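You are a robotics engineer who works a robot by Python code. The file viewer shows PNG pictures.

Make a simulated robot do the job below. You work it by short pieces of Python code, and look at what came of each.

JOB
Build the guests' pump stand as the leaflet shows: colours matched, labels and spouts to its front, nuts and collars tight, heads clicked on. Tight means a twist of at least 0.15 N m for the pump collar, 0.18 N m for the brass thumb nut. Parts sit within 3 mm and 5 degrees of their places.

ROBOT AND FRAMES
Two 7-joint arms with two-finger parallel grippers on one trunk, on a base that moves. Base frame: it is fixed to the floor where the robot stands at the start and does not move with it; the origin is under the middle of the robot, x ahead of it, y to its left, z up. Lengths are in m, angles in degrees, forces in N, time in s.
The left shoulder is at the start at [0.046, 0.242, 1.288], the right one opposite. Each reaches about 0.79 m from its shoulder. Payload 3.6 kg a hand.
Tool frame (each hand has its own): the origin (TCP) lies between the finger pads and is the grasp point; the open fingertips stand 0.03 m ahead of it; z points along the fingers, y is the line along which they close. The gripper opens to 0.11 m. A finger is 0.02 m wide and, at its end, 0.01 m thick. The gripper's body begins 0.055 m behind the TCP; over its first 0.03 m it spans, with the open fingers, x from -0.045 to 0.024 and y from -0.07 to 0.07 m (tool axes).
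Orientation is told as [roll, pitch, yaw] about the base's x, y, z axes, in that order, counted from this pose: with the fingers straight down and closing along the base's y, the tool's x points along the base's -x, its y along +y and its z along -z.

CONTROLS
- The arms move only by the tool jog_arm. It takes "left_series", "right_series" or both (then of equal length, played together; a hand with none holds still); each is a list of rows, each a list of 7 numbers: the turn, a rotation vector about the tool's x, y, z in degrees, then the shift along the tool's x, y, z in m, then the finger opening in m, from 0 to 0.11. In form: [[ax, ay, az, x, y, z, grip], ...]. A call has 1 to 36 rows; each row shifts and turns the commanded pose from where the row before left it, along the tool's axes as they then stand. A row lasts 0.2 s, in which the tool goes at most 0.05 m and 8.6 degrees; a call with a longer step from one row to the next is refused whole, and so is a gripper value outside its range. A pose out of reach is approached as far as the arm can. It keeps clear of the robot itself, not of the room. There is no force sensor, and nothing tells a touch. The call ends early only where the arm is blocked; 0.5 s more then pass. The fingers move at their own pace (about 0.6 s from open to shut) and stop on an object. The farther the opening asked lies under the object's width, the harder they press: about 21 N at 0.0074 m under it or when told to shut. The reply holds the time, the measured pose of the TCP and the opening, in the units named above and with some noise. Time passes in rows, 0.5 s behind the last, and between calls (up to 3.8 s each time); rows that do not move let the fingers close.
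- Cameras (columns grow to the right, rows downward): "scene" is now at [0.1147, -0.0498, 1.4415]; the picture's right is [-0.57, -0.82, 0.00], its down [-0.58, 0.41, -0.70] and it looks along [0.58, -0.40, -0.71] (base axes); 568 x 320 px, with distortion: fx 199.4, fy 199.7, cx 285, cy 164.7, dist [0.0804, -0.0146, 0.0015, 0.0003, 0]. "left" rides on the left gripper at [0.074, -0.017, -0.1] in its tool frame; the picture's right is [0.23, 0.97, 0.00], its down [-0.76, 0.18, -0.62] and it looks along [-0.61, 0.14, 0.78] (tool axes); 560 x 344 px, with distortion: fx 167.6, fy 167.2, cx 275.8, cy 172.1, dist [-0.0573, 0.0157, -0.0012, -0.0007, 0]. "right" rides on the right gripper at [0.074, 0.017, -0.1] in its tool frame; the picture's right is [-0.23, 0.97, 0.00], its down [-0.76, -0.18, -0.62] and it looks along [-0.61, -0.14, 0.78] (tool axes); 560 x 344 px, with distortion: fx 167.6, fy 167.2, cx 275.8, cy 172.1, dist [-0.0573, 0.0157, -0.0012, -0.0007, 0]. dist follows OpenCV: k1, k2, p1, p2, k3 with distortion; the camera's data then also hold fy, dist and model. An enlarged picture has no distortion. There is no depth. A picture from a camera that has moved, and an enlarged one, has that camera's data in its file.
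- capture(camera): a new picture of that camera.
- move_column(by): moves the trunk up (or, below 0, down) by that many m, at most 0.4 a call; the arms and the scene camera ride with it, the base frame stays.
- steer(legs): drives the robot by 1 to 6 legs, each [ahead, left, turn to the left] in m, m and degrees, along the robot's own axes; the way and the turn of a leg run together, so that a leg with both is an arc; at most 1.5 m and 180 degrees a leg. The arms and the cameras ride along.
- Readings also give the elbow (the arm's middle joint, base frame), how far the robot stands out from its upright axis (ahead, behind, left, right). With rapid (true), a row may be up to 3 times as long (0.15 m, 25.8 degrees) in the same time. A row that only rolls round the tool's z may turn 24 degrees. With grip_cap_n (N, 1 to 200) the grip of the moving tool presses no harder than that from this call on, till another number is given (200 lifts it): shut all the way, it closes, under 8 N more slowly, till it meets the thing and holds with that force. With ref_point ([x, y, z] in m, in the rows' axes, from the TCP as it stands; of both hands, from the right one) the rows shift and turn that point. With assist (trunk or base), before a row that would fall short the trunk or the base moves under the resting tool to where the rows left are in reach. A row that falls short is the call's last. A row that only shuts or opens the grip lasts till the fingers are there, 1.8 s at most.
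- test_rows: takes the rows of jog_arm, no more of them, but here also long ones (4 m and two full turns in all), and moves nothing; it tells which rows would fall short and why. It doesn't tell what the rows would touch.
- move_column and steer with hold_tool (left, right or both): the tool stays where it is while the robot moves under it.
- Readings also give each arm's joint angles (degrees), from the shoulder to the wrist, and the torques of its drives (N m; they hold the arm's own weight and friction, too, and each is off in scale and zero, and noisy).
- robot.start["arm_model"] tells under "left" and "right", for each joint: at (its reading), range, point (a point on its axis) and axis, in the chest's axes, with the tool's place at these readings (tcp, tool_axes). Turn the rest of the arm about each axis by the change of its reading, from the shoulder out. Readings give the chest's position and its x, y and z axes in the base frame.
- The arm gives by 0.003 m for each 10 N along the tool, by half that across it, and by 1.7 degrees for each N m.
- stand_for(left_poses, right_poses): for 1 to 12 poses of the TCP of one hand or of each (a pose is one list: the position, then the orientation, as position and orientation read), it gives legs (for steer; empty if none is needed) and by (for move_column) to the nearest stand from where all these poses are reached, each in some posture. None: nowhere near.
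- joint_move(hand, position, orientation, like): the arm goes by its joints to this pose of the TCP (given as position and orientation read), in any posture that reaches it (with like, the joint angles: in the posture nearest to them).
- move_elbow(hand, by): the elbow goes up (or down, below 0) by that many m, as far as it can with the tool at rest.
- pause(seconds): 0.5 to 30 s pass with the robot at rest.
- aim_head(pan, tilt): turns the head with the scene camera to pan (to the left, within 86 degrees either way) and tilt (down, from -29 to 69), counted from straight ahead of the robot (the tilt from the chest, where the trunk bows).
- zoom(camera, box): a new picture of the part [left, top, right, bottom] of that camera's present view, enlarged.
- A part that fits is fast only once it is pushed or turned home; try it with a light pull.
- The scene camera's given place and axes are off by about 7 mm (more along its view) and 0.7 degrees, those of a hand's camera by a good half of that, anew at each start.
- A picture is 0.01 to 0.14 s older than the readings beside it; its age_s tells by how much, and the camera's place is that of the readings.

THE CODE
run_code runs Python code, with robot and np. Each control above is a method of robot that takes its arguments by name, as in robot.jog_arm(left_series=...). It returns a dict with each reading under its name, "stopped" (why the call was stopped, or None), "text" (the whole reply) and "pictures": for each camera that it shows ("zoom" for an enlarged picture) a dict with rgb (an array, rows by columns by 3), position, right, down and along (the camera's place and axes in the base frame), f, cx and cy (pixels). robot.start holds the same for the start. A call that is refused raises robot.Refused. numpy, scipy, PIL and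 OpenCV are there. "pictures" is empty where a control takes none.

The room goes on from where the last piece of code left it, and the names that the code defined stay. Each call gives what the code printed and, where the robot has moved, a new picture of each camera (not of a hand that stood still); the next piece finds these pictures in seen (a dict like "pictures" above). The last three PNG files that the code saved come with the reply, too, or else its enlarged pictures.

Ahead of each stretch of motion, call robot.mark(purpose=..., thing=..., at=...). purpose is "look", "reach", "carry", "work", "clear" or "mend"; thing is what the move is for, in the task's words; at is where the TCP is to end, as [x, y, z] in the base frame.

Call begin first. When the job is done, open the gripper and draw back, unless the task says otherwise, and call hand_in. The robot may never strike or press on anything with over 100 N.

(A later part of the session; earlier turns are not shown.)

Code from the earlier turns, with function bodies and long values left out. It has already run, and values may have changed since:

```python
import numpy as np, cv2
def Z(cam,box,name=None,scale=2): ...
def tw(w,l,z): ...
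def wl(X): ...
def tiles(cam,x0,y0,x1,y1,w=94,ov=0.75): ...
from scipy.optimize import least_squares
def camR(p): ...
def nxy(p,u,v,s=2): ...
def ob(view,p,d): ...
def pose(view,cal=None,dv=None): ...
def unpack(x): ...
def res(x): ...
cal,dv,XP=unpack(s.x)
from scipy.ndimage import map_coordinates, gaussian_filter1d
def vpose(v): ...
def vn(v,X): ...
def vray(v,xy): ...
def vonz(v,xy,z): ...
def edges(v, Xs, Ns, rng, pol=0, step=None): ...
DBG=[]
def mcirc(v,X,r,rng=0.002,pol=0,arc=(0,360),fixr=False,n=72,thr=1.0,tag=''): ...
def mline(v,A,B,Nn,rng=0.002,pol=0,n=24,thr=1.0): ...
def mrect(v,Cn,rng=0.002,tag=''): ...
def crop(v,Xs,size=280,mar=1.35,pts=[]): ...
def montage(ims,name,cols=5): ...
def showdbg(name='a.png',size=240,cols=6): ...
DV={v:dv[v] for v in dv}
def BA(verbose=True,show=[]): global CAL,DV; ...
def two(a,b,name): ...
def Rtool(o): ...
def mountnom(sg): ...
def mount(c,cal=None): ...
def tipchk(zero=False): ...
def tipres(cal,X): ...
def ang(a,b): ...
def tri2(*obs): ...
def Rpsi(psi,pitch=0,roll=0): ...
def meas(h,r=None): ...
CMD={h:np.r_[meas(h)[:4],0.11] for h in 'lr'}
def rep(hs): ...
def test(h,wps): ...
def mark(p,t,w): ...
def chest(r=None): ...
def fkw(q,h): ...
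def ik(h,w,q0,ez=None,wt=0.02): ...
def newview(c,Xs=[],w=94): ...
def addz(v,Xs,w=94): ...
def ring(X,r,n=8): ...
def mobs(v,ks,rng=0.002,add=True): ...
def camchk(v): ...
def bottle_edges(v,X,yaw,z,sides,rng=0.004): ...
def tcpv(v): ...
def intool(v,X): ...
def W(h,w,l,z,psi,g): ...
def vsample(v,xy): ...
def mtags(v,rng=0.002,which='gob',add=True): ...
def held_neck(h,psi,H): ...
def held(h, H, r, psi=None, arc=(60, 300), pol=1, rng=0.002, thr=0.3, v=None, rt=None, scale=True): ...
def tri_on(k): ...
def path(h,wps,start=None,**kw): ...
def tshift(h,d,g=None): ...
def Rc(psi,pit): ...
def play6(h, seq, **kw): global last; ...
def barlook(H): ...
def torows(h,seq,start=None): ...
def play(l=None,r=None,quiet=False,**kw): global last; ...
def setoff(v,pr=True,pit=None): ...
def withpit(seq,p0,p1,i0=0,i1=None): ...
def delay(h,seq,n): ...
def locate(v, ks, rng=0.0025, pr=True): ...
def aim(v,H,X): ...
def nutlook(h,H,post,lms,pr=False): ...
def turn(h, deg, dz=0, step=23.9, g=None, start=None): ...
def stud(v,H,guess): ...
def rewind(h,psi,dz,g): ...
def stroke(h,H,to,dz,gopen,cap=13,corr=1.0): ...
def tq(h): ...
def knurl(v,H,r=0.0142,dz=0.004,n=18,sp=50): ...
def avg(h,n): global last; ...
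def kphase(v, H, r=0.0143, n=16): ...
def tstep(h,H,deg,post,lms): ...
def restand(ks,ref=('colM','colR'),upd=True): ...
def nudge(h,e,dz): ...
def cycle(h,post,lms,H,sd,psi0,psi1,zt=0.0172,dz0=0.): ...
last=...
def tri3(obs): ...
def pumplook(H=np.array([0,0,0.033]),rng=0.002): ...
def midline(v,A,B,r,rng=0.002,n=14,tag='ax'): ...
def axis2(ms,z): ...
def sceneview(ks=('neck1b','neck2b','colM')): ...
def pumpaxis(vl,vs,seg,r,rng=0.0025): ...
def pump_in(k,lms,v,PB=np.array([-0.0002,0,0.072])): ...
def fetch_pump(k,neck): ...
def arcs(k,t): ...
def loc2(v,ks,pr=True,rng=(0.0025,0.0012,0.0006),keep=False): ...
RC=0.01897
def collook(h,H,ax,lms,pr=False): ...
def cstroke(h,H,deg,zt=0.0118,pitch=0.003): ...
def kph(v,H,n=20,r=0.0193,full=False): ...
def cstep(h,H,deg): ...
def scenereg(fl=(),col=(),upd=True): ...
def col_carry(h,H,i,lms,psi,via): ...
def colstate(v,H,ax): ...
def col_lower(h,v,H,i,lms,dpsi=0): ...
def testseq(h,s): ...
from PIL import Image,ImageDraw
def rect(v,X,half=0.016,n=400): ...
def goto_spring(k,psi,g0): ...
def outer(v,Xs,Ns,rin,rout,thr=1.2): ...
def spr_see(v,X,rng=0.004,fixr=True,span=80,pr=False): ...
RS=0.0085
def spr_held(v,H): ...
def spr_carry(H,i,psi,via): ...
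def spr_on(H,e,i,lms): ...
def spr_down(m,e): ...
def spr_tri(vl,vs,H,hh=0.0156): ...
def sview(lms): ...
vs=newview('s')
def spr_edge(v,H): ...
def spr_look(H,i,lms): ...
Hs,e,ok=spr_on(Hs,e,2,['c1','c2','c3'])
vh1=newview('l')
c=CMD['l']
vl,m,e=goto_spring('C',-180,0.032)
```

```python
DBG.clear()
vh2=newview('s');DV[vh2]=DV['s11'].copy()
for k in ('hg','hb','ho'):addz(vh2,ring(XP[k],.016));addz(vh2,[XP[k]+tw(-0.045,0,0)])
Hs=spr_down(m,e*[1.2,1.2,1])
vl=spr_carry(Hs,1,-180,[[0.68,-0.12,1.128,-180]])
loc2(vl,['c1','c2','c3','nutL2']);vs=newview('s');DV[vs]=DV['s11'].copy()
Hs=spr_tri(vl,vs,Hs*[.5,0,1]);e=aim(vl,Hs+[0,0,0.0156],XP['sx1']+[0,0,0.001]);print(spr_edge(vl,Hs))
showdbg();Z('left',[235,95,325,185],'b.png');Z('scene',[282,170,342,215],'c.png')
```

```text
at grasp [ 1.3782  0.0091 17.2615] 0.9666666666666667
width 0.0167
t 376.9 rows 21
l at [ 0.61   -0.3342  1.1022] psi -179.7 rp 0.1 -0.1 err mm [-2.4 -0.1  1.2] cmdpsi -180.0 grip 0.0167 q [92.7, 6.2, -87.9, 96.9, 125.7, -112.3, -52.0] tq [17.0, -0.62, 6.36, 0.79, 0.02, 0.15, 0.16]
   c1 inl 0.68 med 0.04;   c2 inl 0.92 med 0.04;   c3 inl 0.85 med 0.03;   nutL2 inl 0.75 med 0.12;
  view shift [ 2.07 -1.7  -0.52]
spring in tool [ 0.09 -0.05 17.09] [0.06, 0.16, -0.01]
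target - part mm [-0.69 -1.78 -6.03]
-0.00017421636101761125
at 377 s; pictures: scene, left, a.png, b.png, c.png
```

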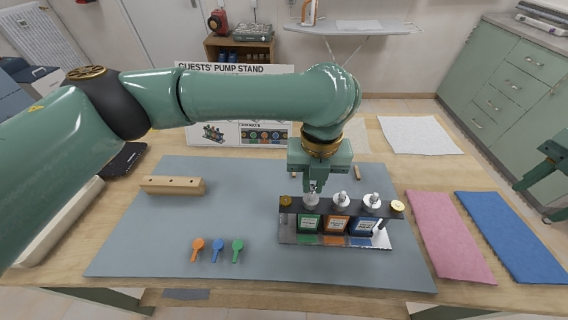

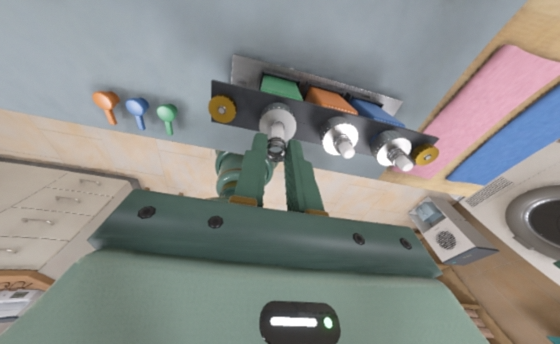

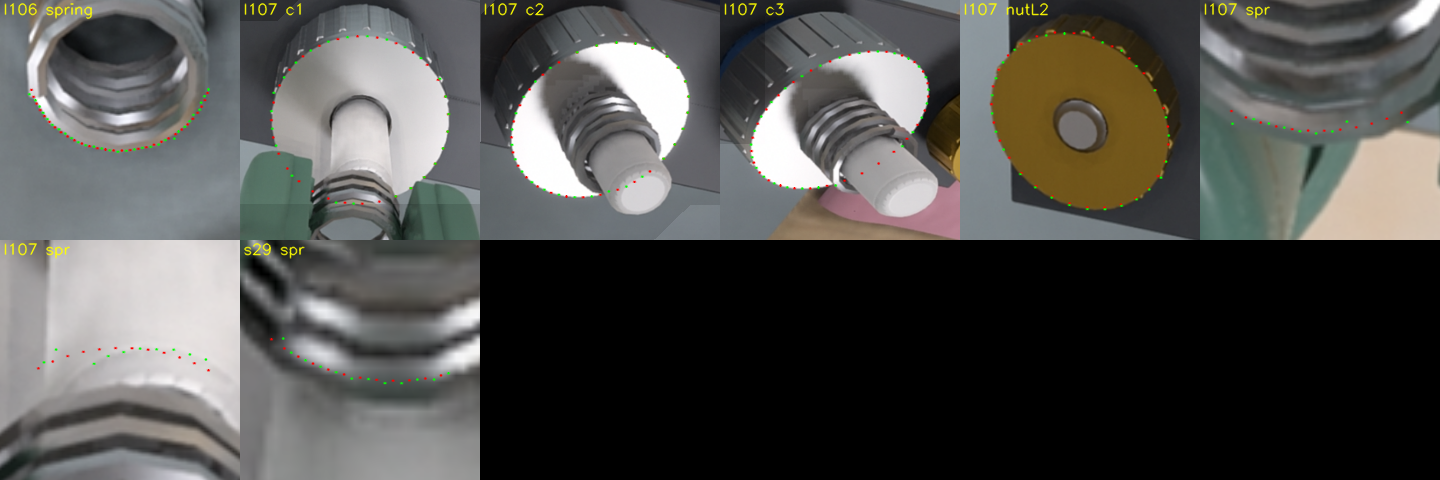

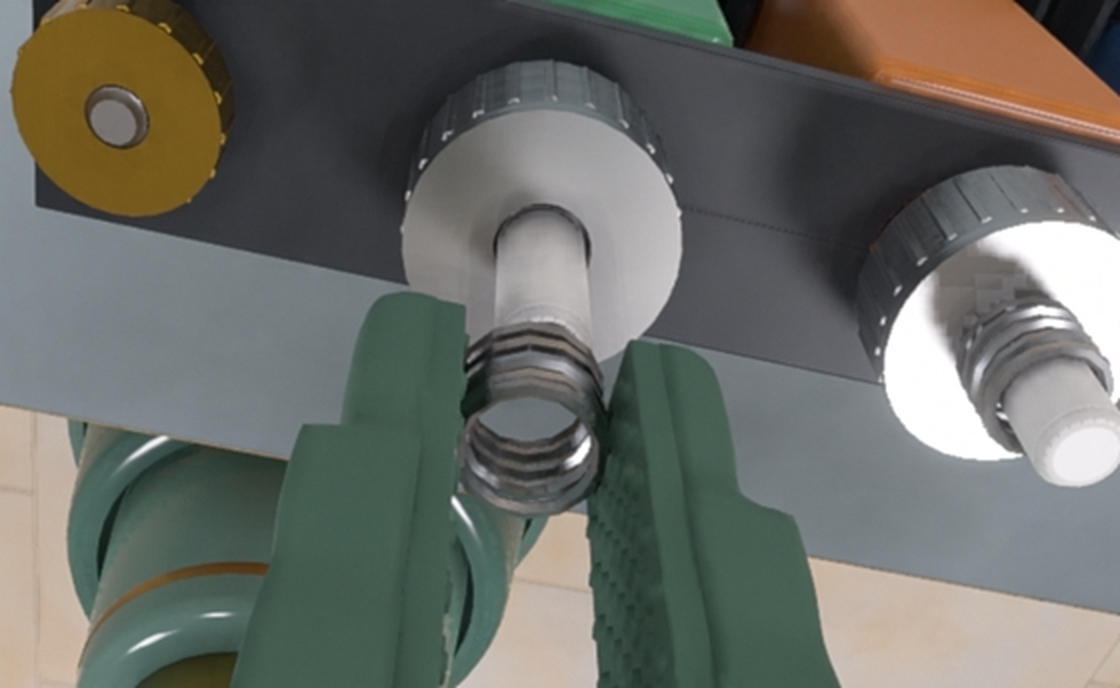

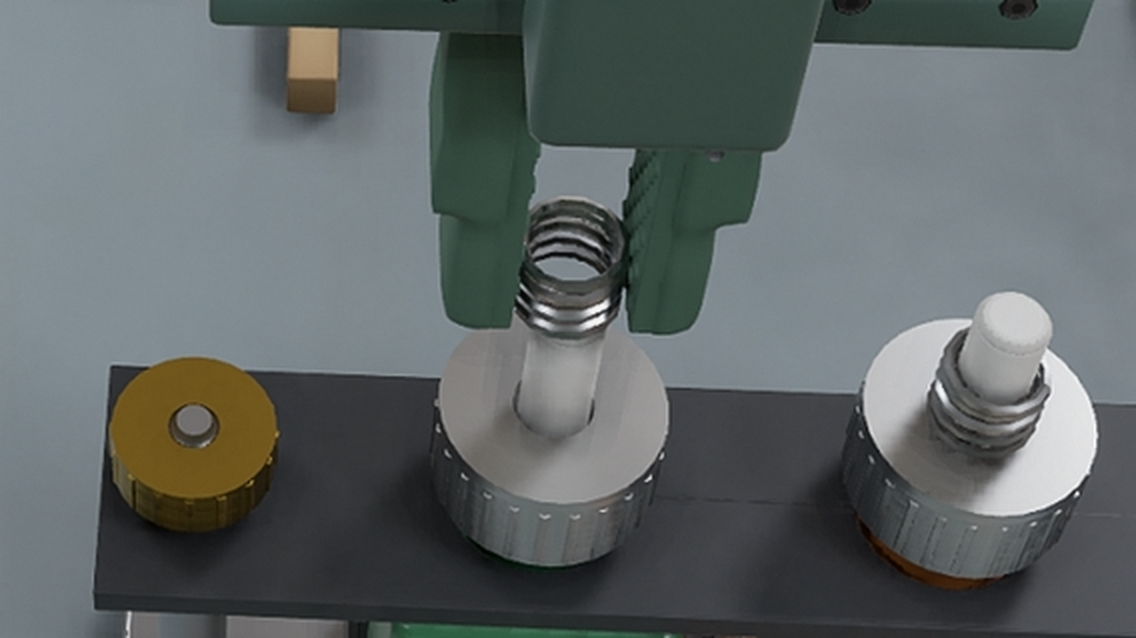

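```python
DBG.clear()
p,Rt=tcpv(vl);H0=np.array([-0.0004,0,0.0165])
def rectc(v,X,r,half=0.012):
    im=Image.fromarray(rect(v,X,half));d=ImageDraw.Draw(im);k=399/(2*half)
    for a in np.radians(np.arange(0,360,8)):u,w_=199.5+r*k*np.cos(a),199.5+r*k*np.sin(a);d.ellipse([u-1,w_-1,u+1,w_+1],fill=(255,0,0))
    return np.array(im)
Image.fromarray(np.vstack([np.hstack([rectc(v,p+Rt@(H0+[0,0,dz]),RS) for dz in (0,0.0146)]) for v in (vl,vs)])).save('a.png')
for k in ('c1','c2'):
    addz(vs,ring(XP[k],.023));b=mcirc(vs,XP[k],RC,0.0012,0,thr=.5);print(k,(wl(b['X']-XP[k])*1000).round(2))
```

```text
c1 [-0.01 -0.08  0.  ]
c2 [-0.06 -0.    0.  ]
at 377 s; pictures: a.png
```

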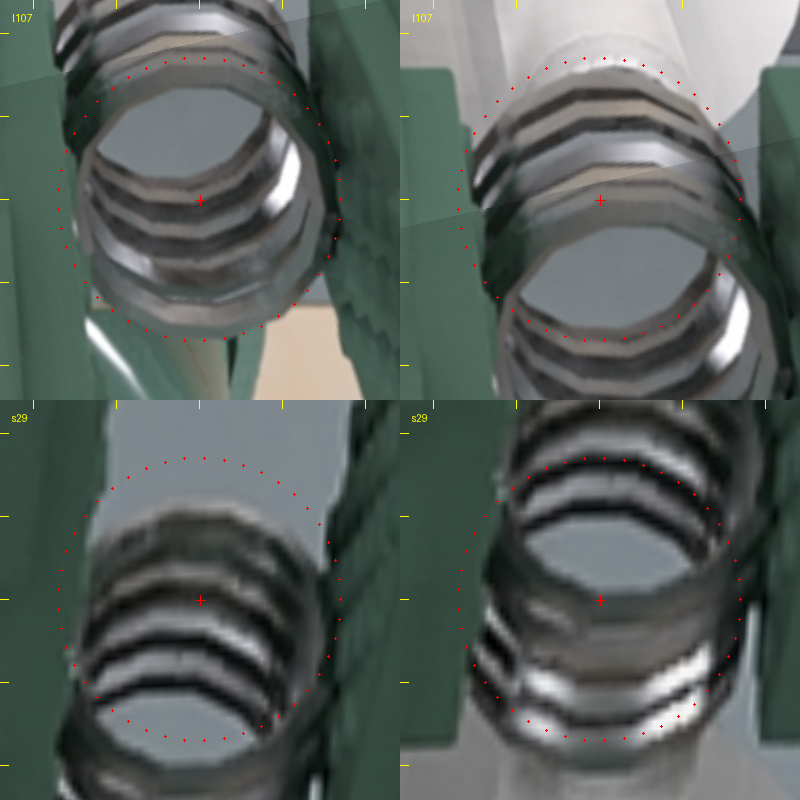

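```python
DBG.clear()
Hs=np.array([-0.0013,0.0003,0.0172]);e=aim(vl,Hs+[0,0,0.0156],XP['sx1']+[0,0,0.001])
def spr_edge(v,H):
    p,Rt=tcpv(v);X=p+Rt@(H+[0,0,0.0156]);addz(v,ring(X,.012));t,_=vpose(v);az=np.arctan2(*(t-X)[[1,0]]);a=az+np.radians(np.linspace(-30,30,24));N=np.c_[np.cos(a),np.sin(a),0*a]
    off=outer(v,X+N*RS,N,0.003,0.0003,thr=3.5);return np.nanmedian(off)-E0
E0=0;E0=spr_edge(vl,Hs);print(E0)
Hs,e,ok=spr_on(Hs,e,1,['c1','c2','c3','nutL2']);print(ok);DBG.clear()
Z('left',[235,95,325,185],'b.png');Z('scene',[282,170,342,215],'c.png')
```

```text
target - part mm [ 0.71 -1.42 -5.92]
-0.0004483643161317381
target - part mm [-0.54 -0.25 -2.47]
  lm 3.5 edge -0.22 tcp-cmd [ 0.95 -0.37  1.54]
target - part mm [0.1  0.32 5.74]
  lm 4.0 edge -0.19 tcp-cmd [ 0.53 -0.8   0.79]
t 380.2 rows 5
l at [ 0.6123 -0.3357  1.0692] psi -179.7 rp 0.1 -0.1 err mm [-0.3 -0.6  0.1] cmdpsi -180.0 grip 0.0167 q [88.4, 5.8, -89.2, 96.1, 120.3, -110.4, -53.5] tq [17.22, -2.19, 5.88, 1.15, 0.0, 0.22, 0.16]
target - part mm [-0.55  0.14 26.94]
  lm 3.6 edge -0.10 tcp-cmd [ 1.16 -0.79  0.36]
spring bottom over collar 0.4
True
at 380 s; pictures: scene, left, b.png, c.png
```

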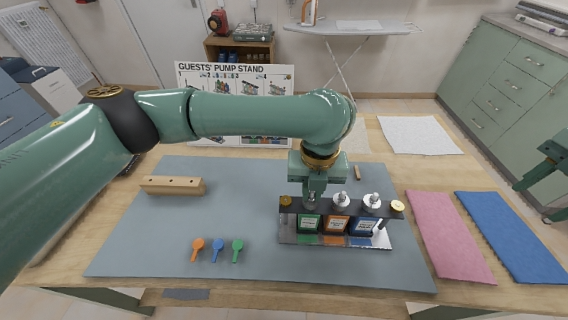

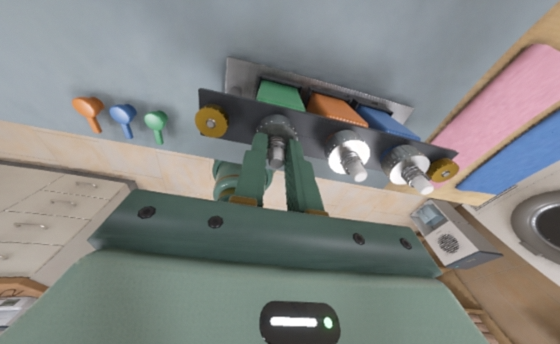

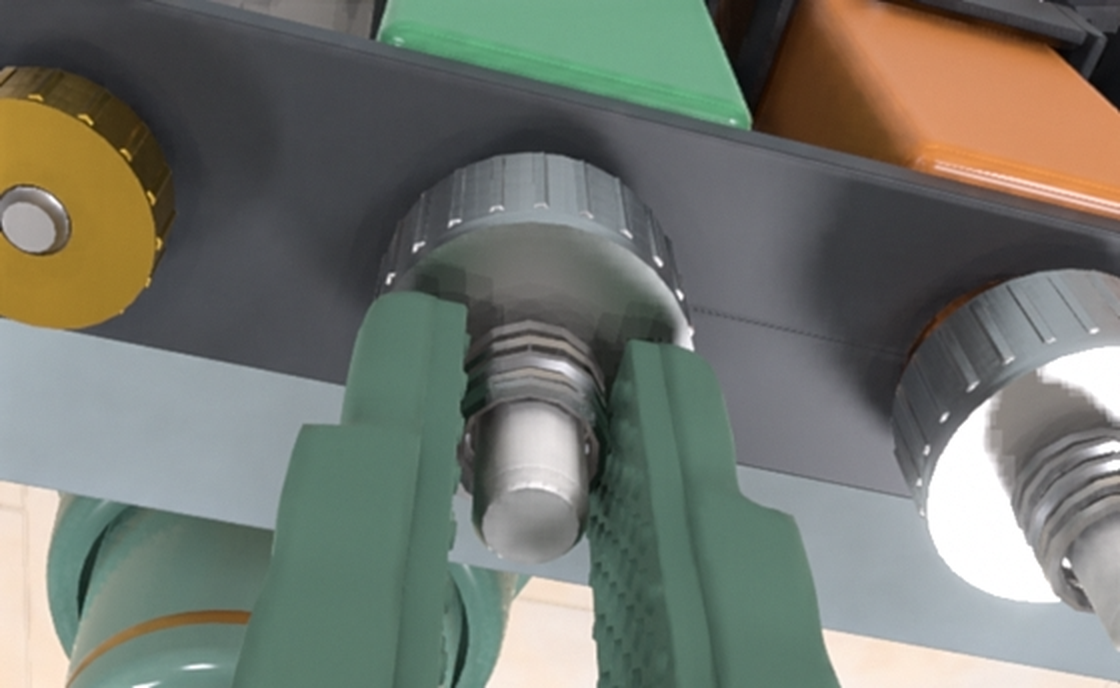

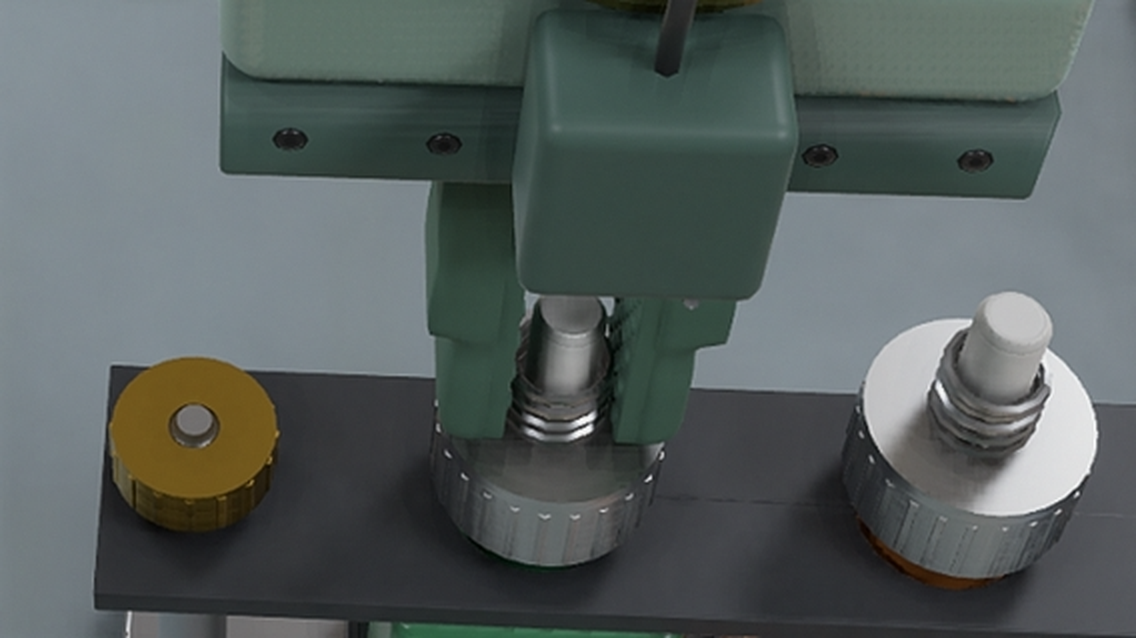

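```python
DBG.clear()
vh3=newview('l');loc2(vh3,['c2','c3','nutL2'],pr=True)
for k in ('hg','hb','ho'):addz(vh3,ring(XP[k],.016));addz(vh3,[XP[k]+tw(-0.04,0,0)])
DBG.clear()
Z('left',[65,90,175,150],'b.png')
Image.fromarray(np.vstack([np.hstack([rect(v,XP[k]*[1,1,0]+[0,0,0.92]+tw(-0.016,0,0),0.036) for k in ('ho','hb','hg')]) for v in (vh2,vh3)])).save('a.png')
import glob; print(sorted(glob.glob('*.png'))[-12:])
```

```text
c2 inl 0.87 med 0.04;   c3 inl 0.87 med 0.01;   nutL2 inl 0.80 med 0.08;
  view shift [ 0.82 -1.26 -0.57]
['a.png', 'b.png', 'c.png']
at 380 s; pictures: b.png, a.png
```

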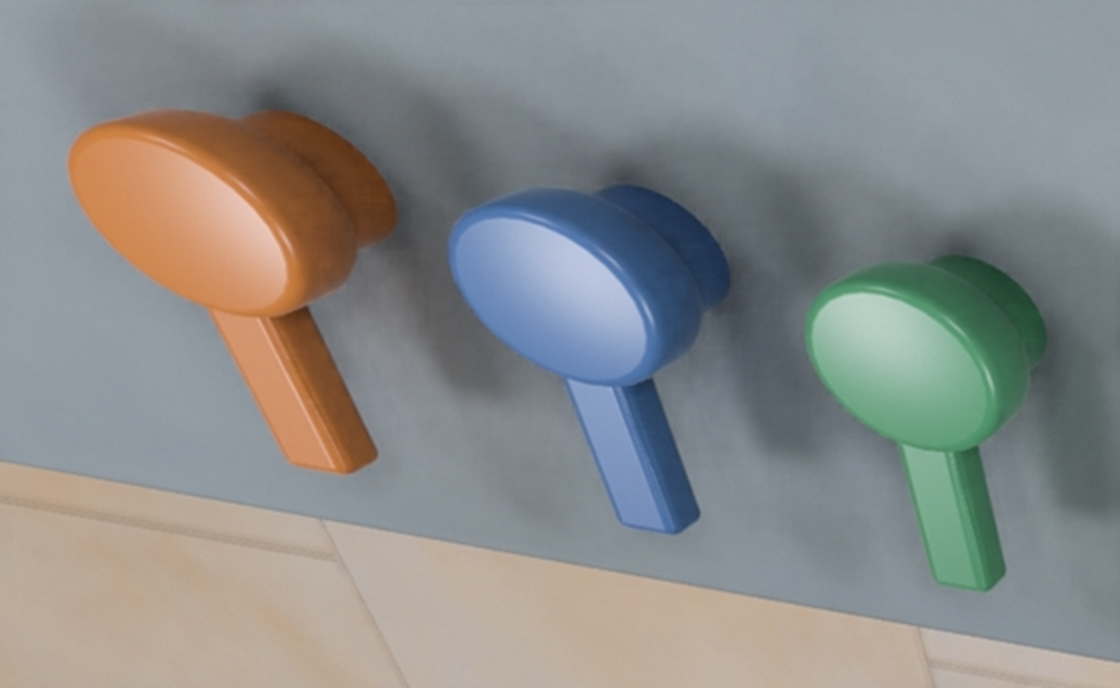

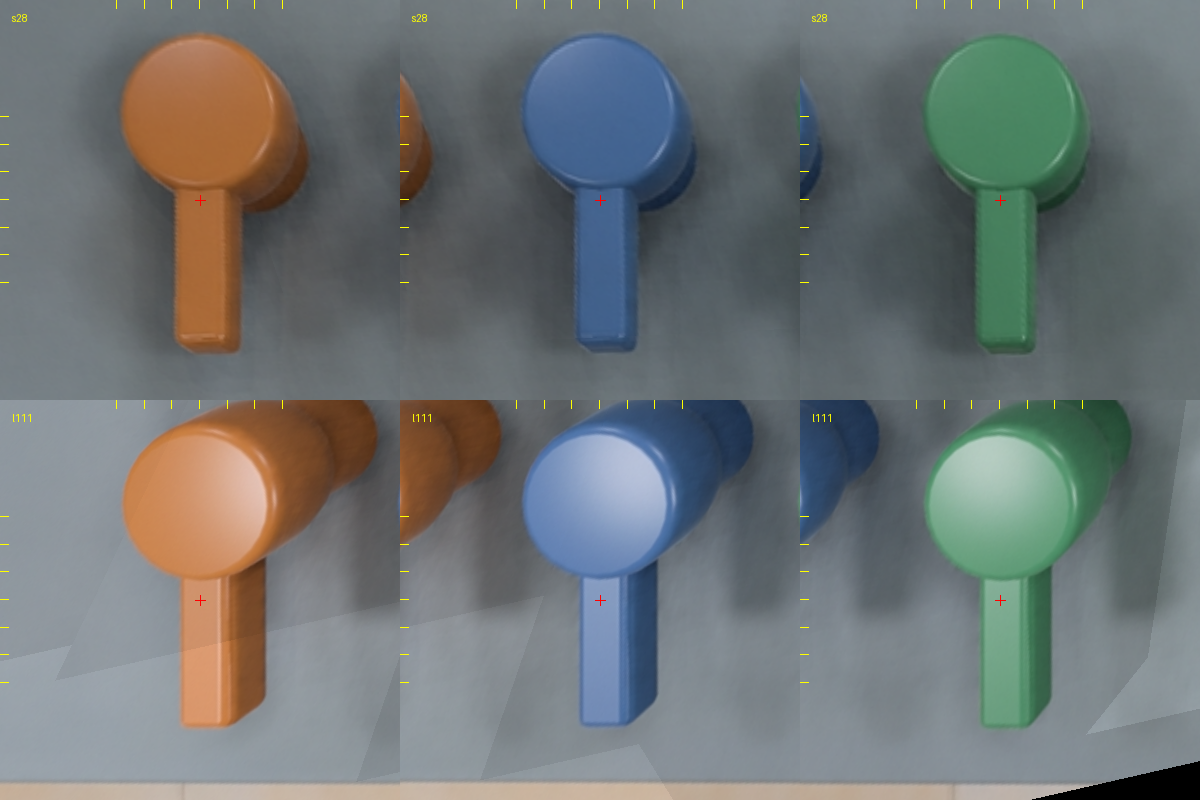

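```python
DBG.clear()
RH=0.0137;HD={}
def head_see(v,X,rng=0.003,fixr=True,spans=((25,80),(-80,-25))):
    addz(v,ring(X,.018));t,_=vpose(v);X=np.array(X,float);r=RH
    az=np.arctan2(*(t-X)[[1,0]]);a=az+np.pi+np.radians(np.concatenate([np.linspace(*s,30) for s in spans]));N=np.c_[np.cos(a),np.sin(a),0*a]
    for rg in (rng,rng*.5,0.0008):
        off,st=edges(v,X+N*r,N,rg,0);ok=st>.8
        if ok.sum()<12:return None
        Q=(X+N*(r+off)[:,None])[ok];f=lambda p:(np.linalg.norm(Q[:,:2]-p[:2],axis=1)-(RH if fixr else p[2]))*1000
        s=least_squares(f,np.r_[X[:2],r],loss='cauchy',f_scale=.2,x_scale=.001);X=np.r_[s.x[:2],X[2]];r=RH if fixr else s.x[2]
    DBG.append((v,X+N*r,Q,'head'));return dict(X=X,r=r,inl=(np.abs(f(s.x))<.3).sum()/len(a))
for k in ('hg','hb','ho'):
    X=XP[k]*[1,1,0]+[0,0,0.9192];m=head_see(vh2,X,0.002,False,((-85,0),(0,85)));m2=head_see(vh3,X,0.002,False,((-85,0),(0,85)));print(k,wl(m['X']),m['r'],m['inl'],wl(m2['X']),m2['r'],m2['inl']);HD[k]=m['X']
DBG.clear()
def goto_head(k,g0,rise=1.125):
    c=CMD['l'].copy();c[4]=g0;s=wl(HD[k]);hv=[s[0]+0.0005,s[1],0.975,-180,0.037]
    mark('reach',{'hg':'green','hb':'blue','ho':'orange'}[k]+' head',[s[0],s[1],0.934])
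    sq=np.vstack([[c],path('l',[[c[0],c[1],rise,c[3],max(g0,0.037)],[s[0],s[1],rise-0.01,-180,0.037],hv],start=c,blend=[0.02,0.04])])
    play(l=sq);v=newview('l');m=head_see(v,HD[k]);p,Rt=tcpv(v);e=wl(m['X']-p);print(wl(m['X']),m['inl'],e*1000);return v,m,e
c=CMD['l'];mark('clear','spring',[c[0],c[1],1.125])
vl,m,e=goto_head('hg',0.032)
vs=scenereg((),(1,2,3));showdbg();Z('scene',[270,175,420,255],'b.png');Z('scene',[180,105,295,150],'c.png')
```

```text
hg [ 0.5438 -0.1577  0.9192] 0.013799161029660133 0.9333333333333333 [ 0.544  -0.1575  0.9192] 0.013547603994171086 0.9333333333333333
hb [ 0.5432 -0.1081  0.9192] 0.014248798554433898 0.85 [ 0.5447 -0.1072  0.9192] 0.014133540555371691 0.9333333333333333
ho [ 0.5436 -0.0577  0.9192] 0.014303957386228179 0.8 [ 0.5448 -0.0571  0.9192] 0.014067287865973348 0.9666666666666667
t 383.5 rows 13
l at [ 0.5413 -0.1578  0.9767] psi -179.7 rp 0.1 -0.2 err mm [-3.  -0.1  1.7] cmdpsi -180.0 grip 0.0366 q [72.4, 39.8, -93.0, 128.1, 99.9, -105.4, -56.7] tq [13.31, 0.03, 5.03, 2.1, 0.01, 0.2, 0.09]
[ 0.5415 -0.1563  0.9192] 0.6166666666666667 [ -0.0844   2.4724 -56.8026]
nutL2 moved [0. 0. 0.] r 13.97 inl 0.79
nutR2 moved [-0.01  0.01  0.  ] r 14.06 inl 1.00
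c1 moved [ 0.02 -0.02  0.  ] r 18.94 inl 0.89 [ 0.6127 -0.3361  1.0363]
c2 moved [ 0.   -0.01  0.  ] r 18.98 inl 0.92 [ 0.6137 -0.4063  1.0363]
c3 moved [-0.03 -0.01  0.  ] r 19.04 inl 0.86 [ 0.6136 -0.476   1.0363]
at 383 s; pictures: scene, left, a.png, b.png, c.png
```

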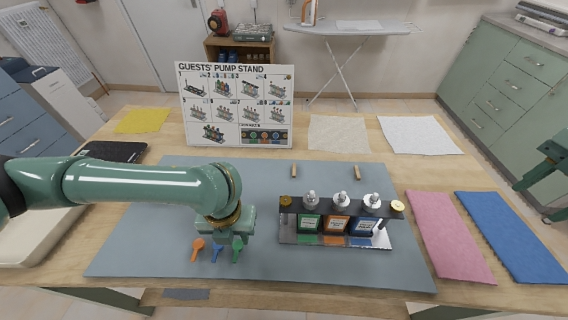

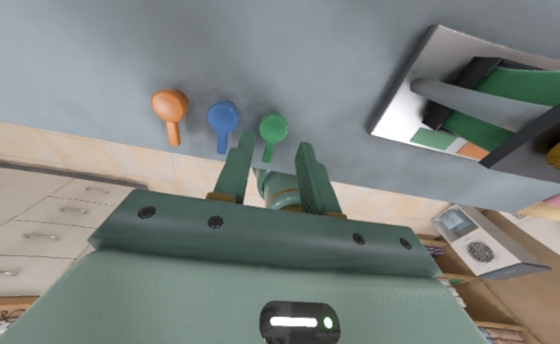

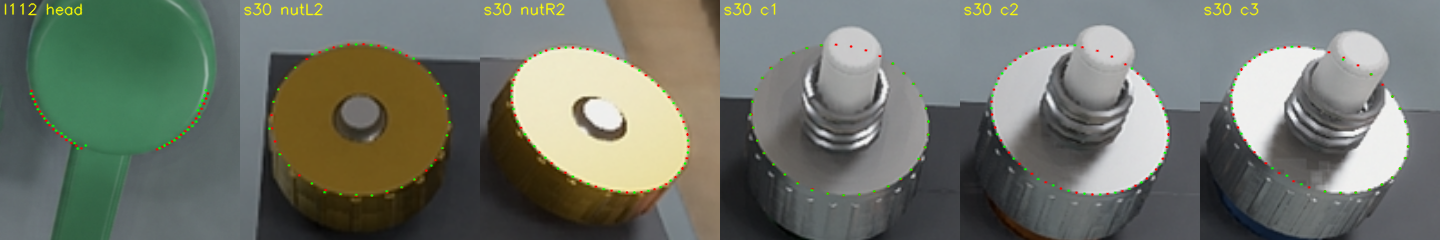

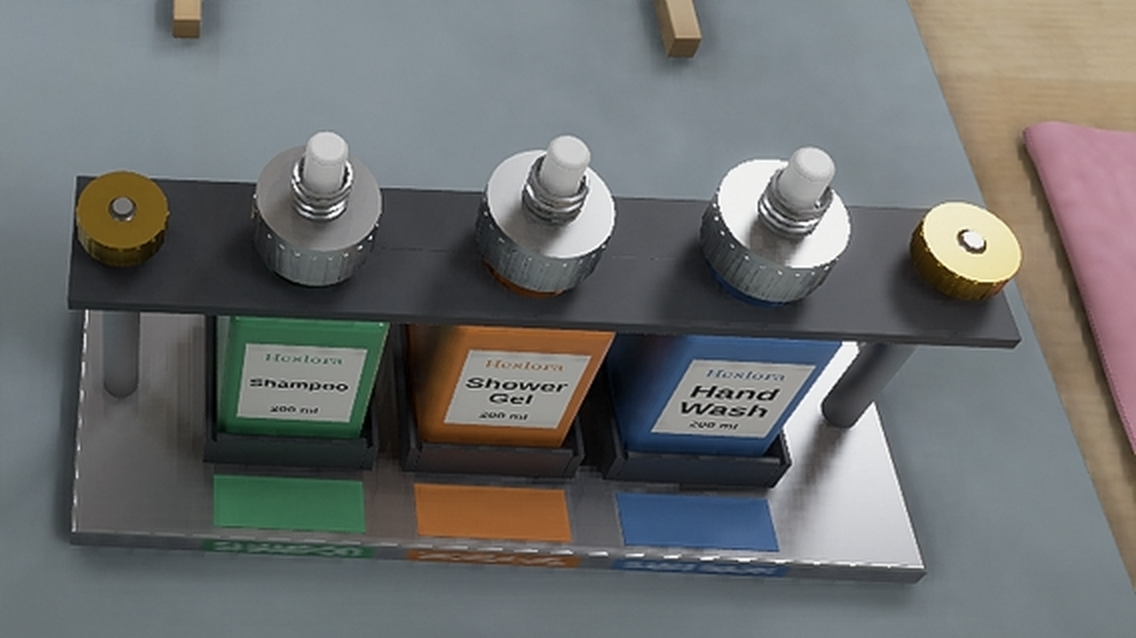

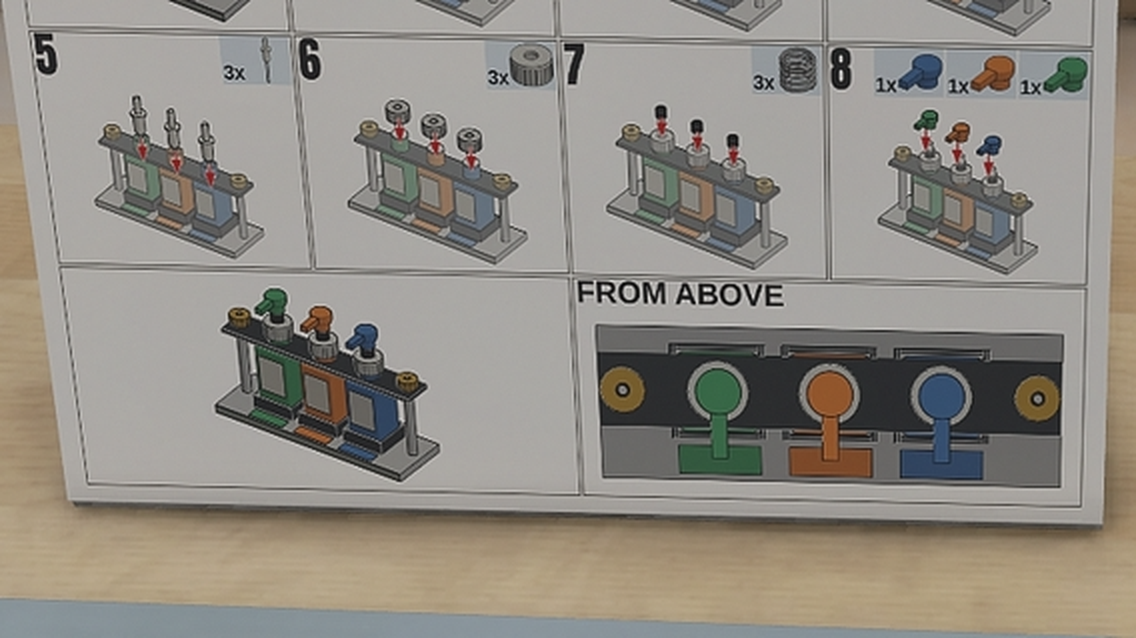

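```python
DBG.clear();RH=0.0142
def hedges(v,Xs,Ns,rng):
    # edge of the coloured part: strongest change of hue/saturation
    t,_=vpose(v);step=np.linalg.norm(Xs.mean(0)-t)/3000;s=np.arange(-rng-6*step,rng+6*step,step)
    I=vsample(v,vn(v,(Xs[:,None]+Ns[:,None]*s[None,:,None]).reshape(-1,3)).reshape(len(Xs),len(s),2));ok=~np.isnan(I).any((1,2));I=np.nan_to_num(I,nan=1)
    C=(I-I.mean(2,keepdims=True))/(I.mean(2,keepdims=True)+25)*128;m=np.linalg.norm(gaussian_filter1d(C,2.0,axis=1,order=1,mode='nearest'),axis=2);m[:,:5]=0;m[:,-5:]=0
    j=m.argmax(1).clip(1,len(s)-2);i=np.arange(len(Xs));a,b,c=m[i,j-1],m[i,j],m[i,j+1]
    return s[j]+step*np.clip(0.5*(a-c)/np.minimum(a-2*b+c,-1e-9),-1,1),b*ok*(j>5)*(j<len(s)-6)
def head_see(v,X,rng=0.003,fixr=True,spans=((25,80),(-80,-25))):
    addz(v,ring(X,.018));t,_=vpose(v);X=np.array(X,float);r=RH
    az=np.arctan2(*(t-X)[[1,0]]);a=az+np.pi+np.radians(np.concatenate([np.linspace(*s,30) for s in spans]));N=np.c_[np.cos(a),np.sin(a),0*a]
    for rg in (rng,rng*.6,0.001):
        off,st=hedges(v,X+N*r,N,rg);ok=st>.8
        if ok.sum()<12:return None
        Q=(X+N*(r+off)[:,None])[ok];f=lambda p:(np.linalg.norm(Q[:,:2]-p[:2],axis=1)-(RH if fixr else p[2]))*1000
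        s=least_squares(f,np.r_[X[:2],r],loss='cauchy',f_scale=.2,x_scale=.001);X=np.r_[s.x[:2],X[2]];r=RH if fixr else s.x[2]
    DBG.append((v,X+N*r,Q,'head'));return dict(X=X,r=r,inl=(np.abs(f(s.x))<.3).sum()/len(a))
for k in ('hg','hb','ho'):
    for v in (vh2,vh3,vl):
        for fx in (True,False):
            m=head_see(v,HD[k],0.003,fx,((-75,0),(0,75)) if v!=vl else ((25,80),(-80,-25)))
            if fx:DBG.pop()
            print(k,v,wl(m['X']),'r %.2f'%(m['r']*1000),m['inl'])
showdbg()
```

```text
hg s28 [ 0.5435 -0.1572  0.9192] r 14.20 1.0
hg s28 [ 0.5437 -0.1571  0.9192] r 14.09 1.0
hg l111 [ 0.5447 -0.1572  0.9192] r 14.20 0.95
hg l111 [ 0.5444 -0.1569  0.9192] r 13.91 0.95
hg l112 [ 0.5425 -0.1564  0.9192] r 14.20 0.95
hg l112 [ 0.5422 -0.1565  0.9192] r 14.06 0.9666666666666667
hb s28 [ 0.5437 -0.1074  0.9192] r 14.20 1.0
hb s28 [ 0.5439 -0.1072  0.9192] r 14.01 1.0
hb l111 [ 0.5448 -0.1071  0.9192] r 14.20 0.9833333333333333
hb l111 [ 0.5444 -0.1067  0.9192] r 13.72 0.9833333333333333
hb l112 [ 0.5426 -0.1069  0.9192] r 14.20 0.8666666666666667
hb l112 [ 0.5424 -0.1068  0.9192] r 14.06 0.8666666666666667
ho s28 [ 0.5439 -0.0575  0.9192] r 14.20 1.0
ho s28 [ 0.5439 -0.0574  0.9192] r 14.12 1.0
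ho l111 [ 0.5449 -0.0573  0.9192] r 14.20 1.0
ho l111 [ 0.5447 -0.057   0.9192] r 13.96 1.0
ho l112 [ 0.5426 -0.0573  0.9192] r 14.20 0.9666666666666667
ho l112 [ 0.5424 -0.057   0.9192] r 14.00 0.9666666666666667
at 383 s; pictures: a.png
```

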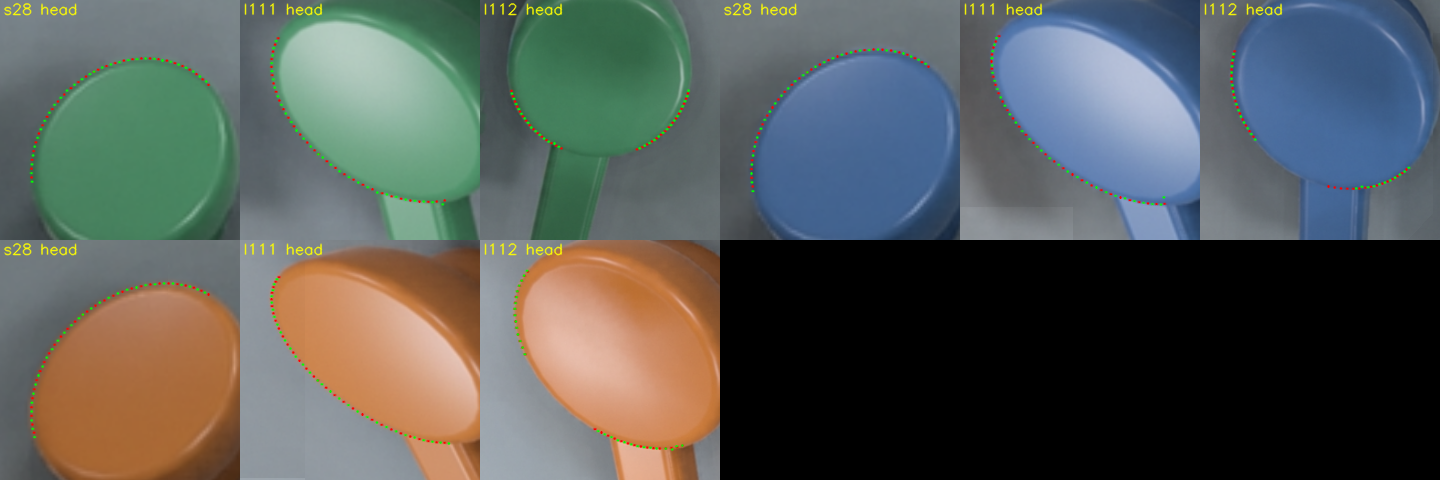

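```python
DBG.clear();RH=0.0141
for k in HD:HD[k]=head_see(vh2,HD[k],0.002,True,((-75,0),(0,75)))['X']
DBG.clear()
def head_down(v,k):
    m=head_see(v,HD[k]);p,Rt=tcpv(v);e=wl(m['X']-p);print(e*1000,m['inl']);assert m['inl']>.7 and np.hypot(*e[:2])<0.005
    a=CMD['l']+[e[0]*.8,e[1]*.8,e[2]+0.014,0,0]
    play(l=path('l',[a],v=0.016,vend=0.006),quiet=True)
    v=newview('l');m=head_see(v,m['X'],0.003,spans=((22,60),(-60,-22)));H=intool(v,m['X']);print('at grasp',H*1000,m['inl']);return v,H
vl,Hh=head_down(vl,'hg');showdbg();Z('left',[215,105,345,205],'b.png')
```

```text
[  0.7038   2.3226 -56.8026] 0.9833333333333333
at grasp [-0.2188  0.324  13.7535] 0.9333333333333333
at 385 s; pictures: scene, left, a.png, b.png
```

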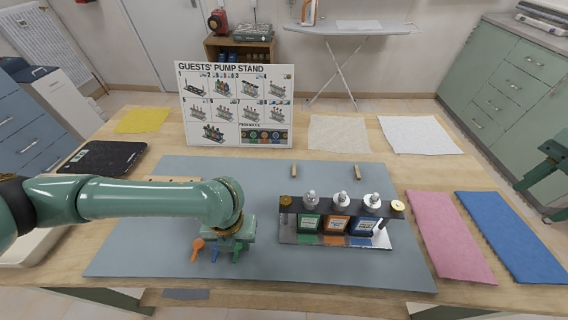

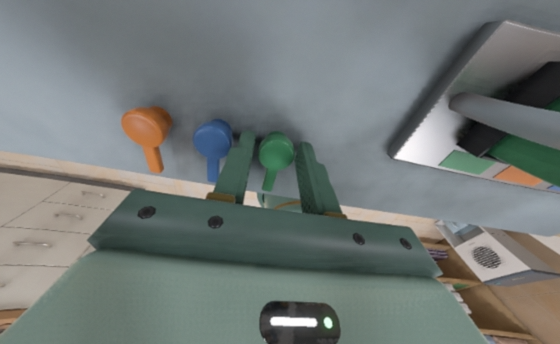

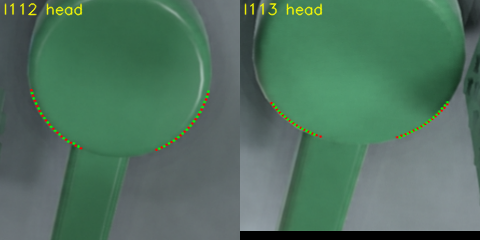

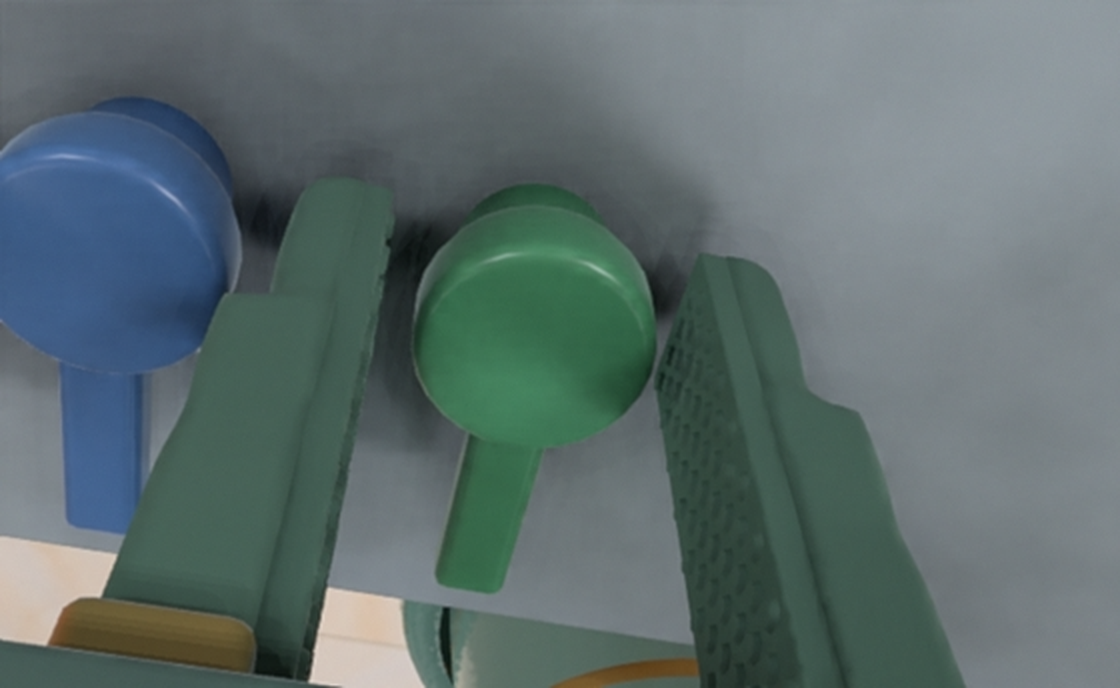

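```python
DBG.clear()
HH=0.0228
def spout_yaw(v,H):
    p,Rt=tcpv(v);X=p+Rt@(H+[0,0,0.0015]);u=-Rt[:,0];n=Rt[:,1];addz(v,[X+u*.02,X+u*.036]);out=[];mids=[]
    for sg in (1,-1):
        tt=np.linspace(0.019,0.037,24);Xs=X+u*tt[:,None]+n*sg*0.0047;off,st=hedges(v,Xs,np.tile(n*sg,(24,1)),0.0025);ok=st>.8
        if ok.sum()<8:continue
        y=sg*(0.0047+off[ok]);s=least_squares(lambda q:(q[0]+q[1]*(tt[ok]-.028)-y)*1000,[np.median(y),0],loss='cauchy',f_scale=.1,x_scale=[.001,.05]);d=u+n*s.x[1];d=wl(d);out.append(np.degrees(np.arctan2(-d[1],-d[0])));mids.append(s.x[0])
    print('spout yaw',np.round(out,2),'edges mm',np.round(np.array(mids)*1000,2));return np.mean(out)
def head_tri(vl,vs,H,sp_s=((-50,0),(0,50))):
    p,Rt=tcpv(vl);H=H.copy();addz(vs,ring(p+Rt@H,.018));addz(vl,ring(p+Rt@H,.018))
    for rg in (0.0025,0.0012,0.0008):
        obs=[]
        for v,sp in ((vl,((22,58),(-58,-22))),(vs,sp_s)):
            t,_=vpose(v);X=p+Rt@H;az=np.arctan2(*(t-X)[[1,0]]) if v==vl else np.arctan2(*(-Rt[:,0])[[1,0]]);a=az+np.pi+np.radians(np.concatenate([np.linspace(*s,20) for s in sp]));N=np.c_[np.cos(a),np.sin(a),0*a]
            off,st=hedges(v,X+N*RH,N,rg);ok=st>1.0;Q=(X+N*(RH+off)[:,None])[ok]
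            if ok.sum()>4:obs.append((v,t,Q-t,X+N*RH,Q))
        def res(q,o):
            X=p+Rt@q;P=o[1]+o[2]*((X[2]-o[1][2])/o[2][:,2])[:,None];return (np.linalg.norm((P-X)[:,:2],axis=1)-RH)*1000
        s=least_squares(lambda q:np.concatenate([res(q,o) for o in obs]),H,loss='cauchy',f_scale=.25,x_scale=.001);H=s.x
    for o in obs:DBG.append((o[0],o[3],o[4],'head'))
    print('head in tool',(H*1000).round(2),[(o[0],round(float((np.abs(res(H,o))<.3).sum()/40),2)) for o in obs]);return H
def head_carry(H,i,name):
    a=tshift('l',[H[0]*.4,H[1]*.5,0],0.0335);b=a.copy();b[4]=0
    play(l=[a,b],quiet=True);print('width',last['left_gripper_width'])
    assert 0.025<last['left_gripper_width']<0.031
    s=wl(XP['sx%d'%i]);tg=[s[0]+0.0003,s[1]+0.0008,1.1065,-180,0]
    mark('carry',name+' head',[s[0],s[1],1.088]);c=CMD['l']
    play(l=path('l',[[c[0],c[1],1.03,c[3],0],[0.575,-0.2,1.135,-180,0],[tg[0],tg[1],1.135,-180,0],tg],blend=[0.04,0.04,0.014],vend=0.008,acc=0.01))
    return newview('l')
vl=head_carry(Hh,1,'green')
loc2(vl,['c1','c2','c3','nutL2']);vs=newview('s');DV[vs]=DV['s11'].copy()
Hh=head_tri(vl,vs,Hh*[.5,0,1]);e=aim(vl,Hh+[0,0,HH],XP['sx1']+[0,0,0.001]);yw=spout_yaw(vl,Hh)
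showdbg();Z('left',[225,95,335,195],'b.png');Z('scene',[282,170,342,215],'c.png')
```

```text
width 0.0276
t 388.6 rows 14
l at [ 0.6128 -0.3359  1.1072] psi -179.7 rp 0.0 -0.2 err mm [ 0.6 -0.7  0.7] cmdpsi -180.0 grip 0.0276 q [93.6, 5.7, -88.2, 96.2, 126.4, -112.0, -52.5] tq [16.73, -0.66, 6.49, 0.58, 0.01, 0.19, 0.16]
   c1 inl 0.73 med 0.02;   c2 inl 0.87 med 0.07;   c3 inl 0.87 med 0.05;   nutL2 inl 0.60 med 0.18;
  view shift [ 2.05 -0.04 -0.38]
head in tool [-1.84  0.07 14.54] [('l114', 0.82), ('s31', 1.0)]
target - part mm [-0.2   0.19 -5.83]
spout yaw [0.29 0.24] edges mm [ 4.76 -4.81]
at 389 s; pictures: scene, left, a.png, b.png, c.png
```

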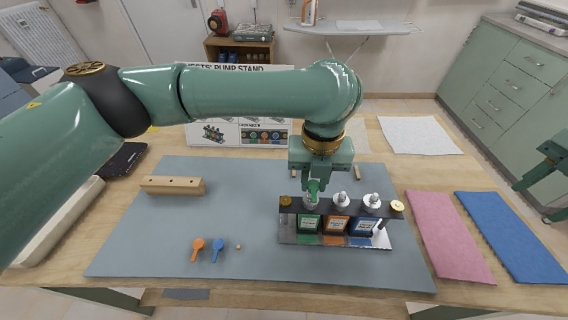

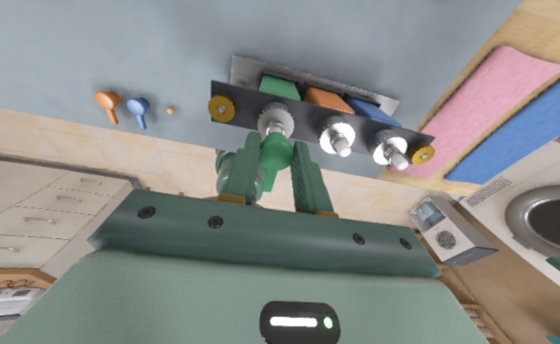

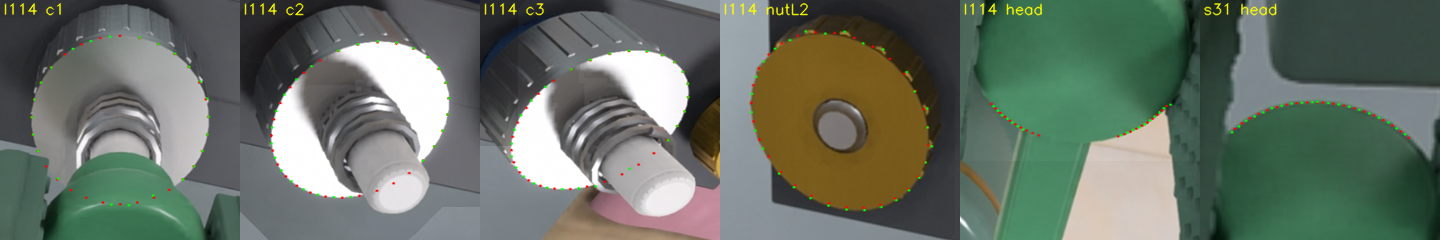

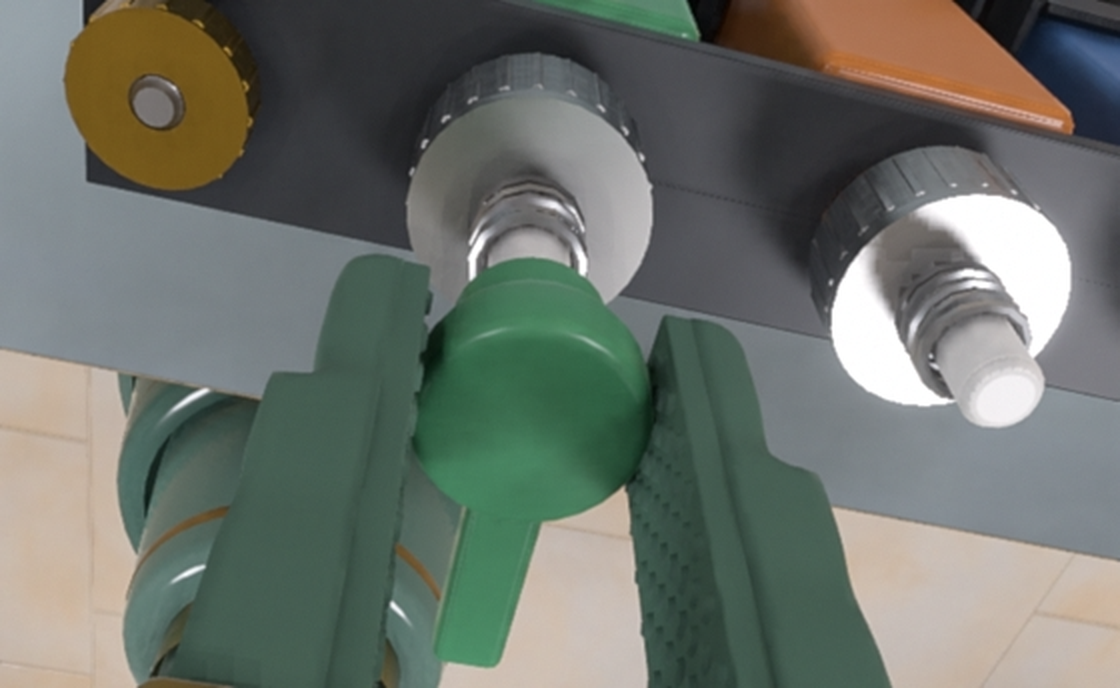

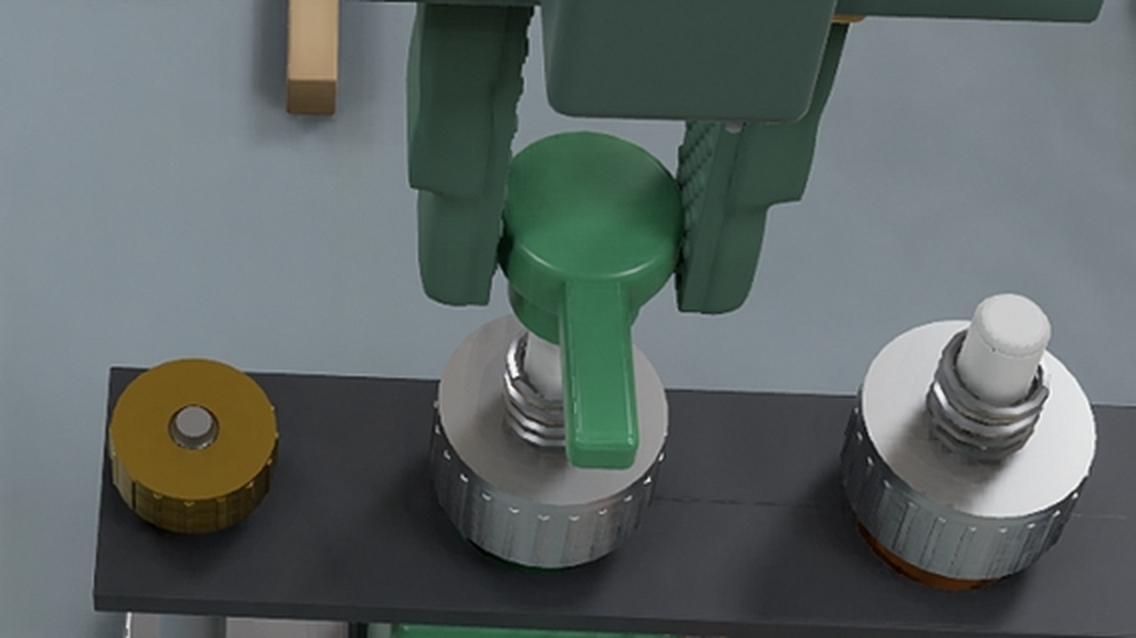

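```python
DBG.clear()
def head_look(H,i,lms,sp_s=((-50,0),(0,50))):
    v=newview('l');n=loc2(v,lms,pr=False);vs=newview('s');DV[vs]=DV['s11'].copy()
    H=head_tri(v,vs,H,sp_s);p,Rt=tcpv(v);e=wl(XP['sx%d'%i]+[0,0,0.001]-(p+Rt@(H+[0,0,HH])))
    print('  lm %.1f'%n,'stem-head',(e[:2]*1000).round(2),'engaged %.2f'%(e[2]*1000),'tcp-cmd',((wl(p)-CMD['l'][:3])*1000).round(2),'tq',last['left_joint torques'],'w',last['left_gripper_width']);return v,H,e
c=CMD['l']+[e[0]*.5,e[1]*.5,0,0,0];D=-e[2]+0.005
play(l=[c+[0,0,-D*f,0,0] for f in (.2,.42,.62,.82,1)],quiet=True)
vl,Hh,e=head_look(Hh,1,['c2','c3','nutL2']);showdbg();Z('left',[225,95,335,195],'b.png');Z('scene',[282,170,342,215],'c.png')
```

```text
head in tool [-1.84  0.15 14.64] [('l115', 0.82), ('s32', 1.0)]
  lm 3.1 stem-head [0.66 0.09] engaged 3.15 tcp-cmd [ 1.14 -0.75  2.17] tq [15.81, -0.98, 4.89, -0.08, -0.23, 0.17, 0.06] w 0.0276
at 390 s; pictures: scene, left, a.png, b.png, c.png
```

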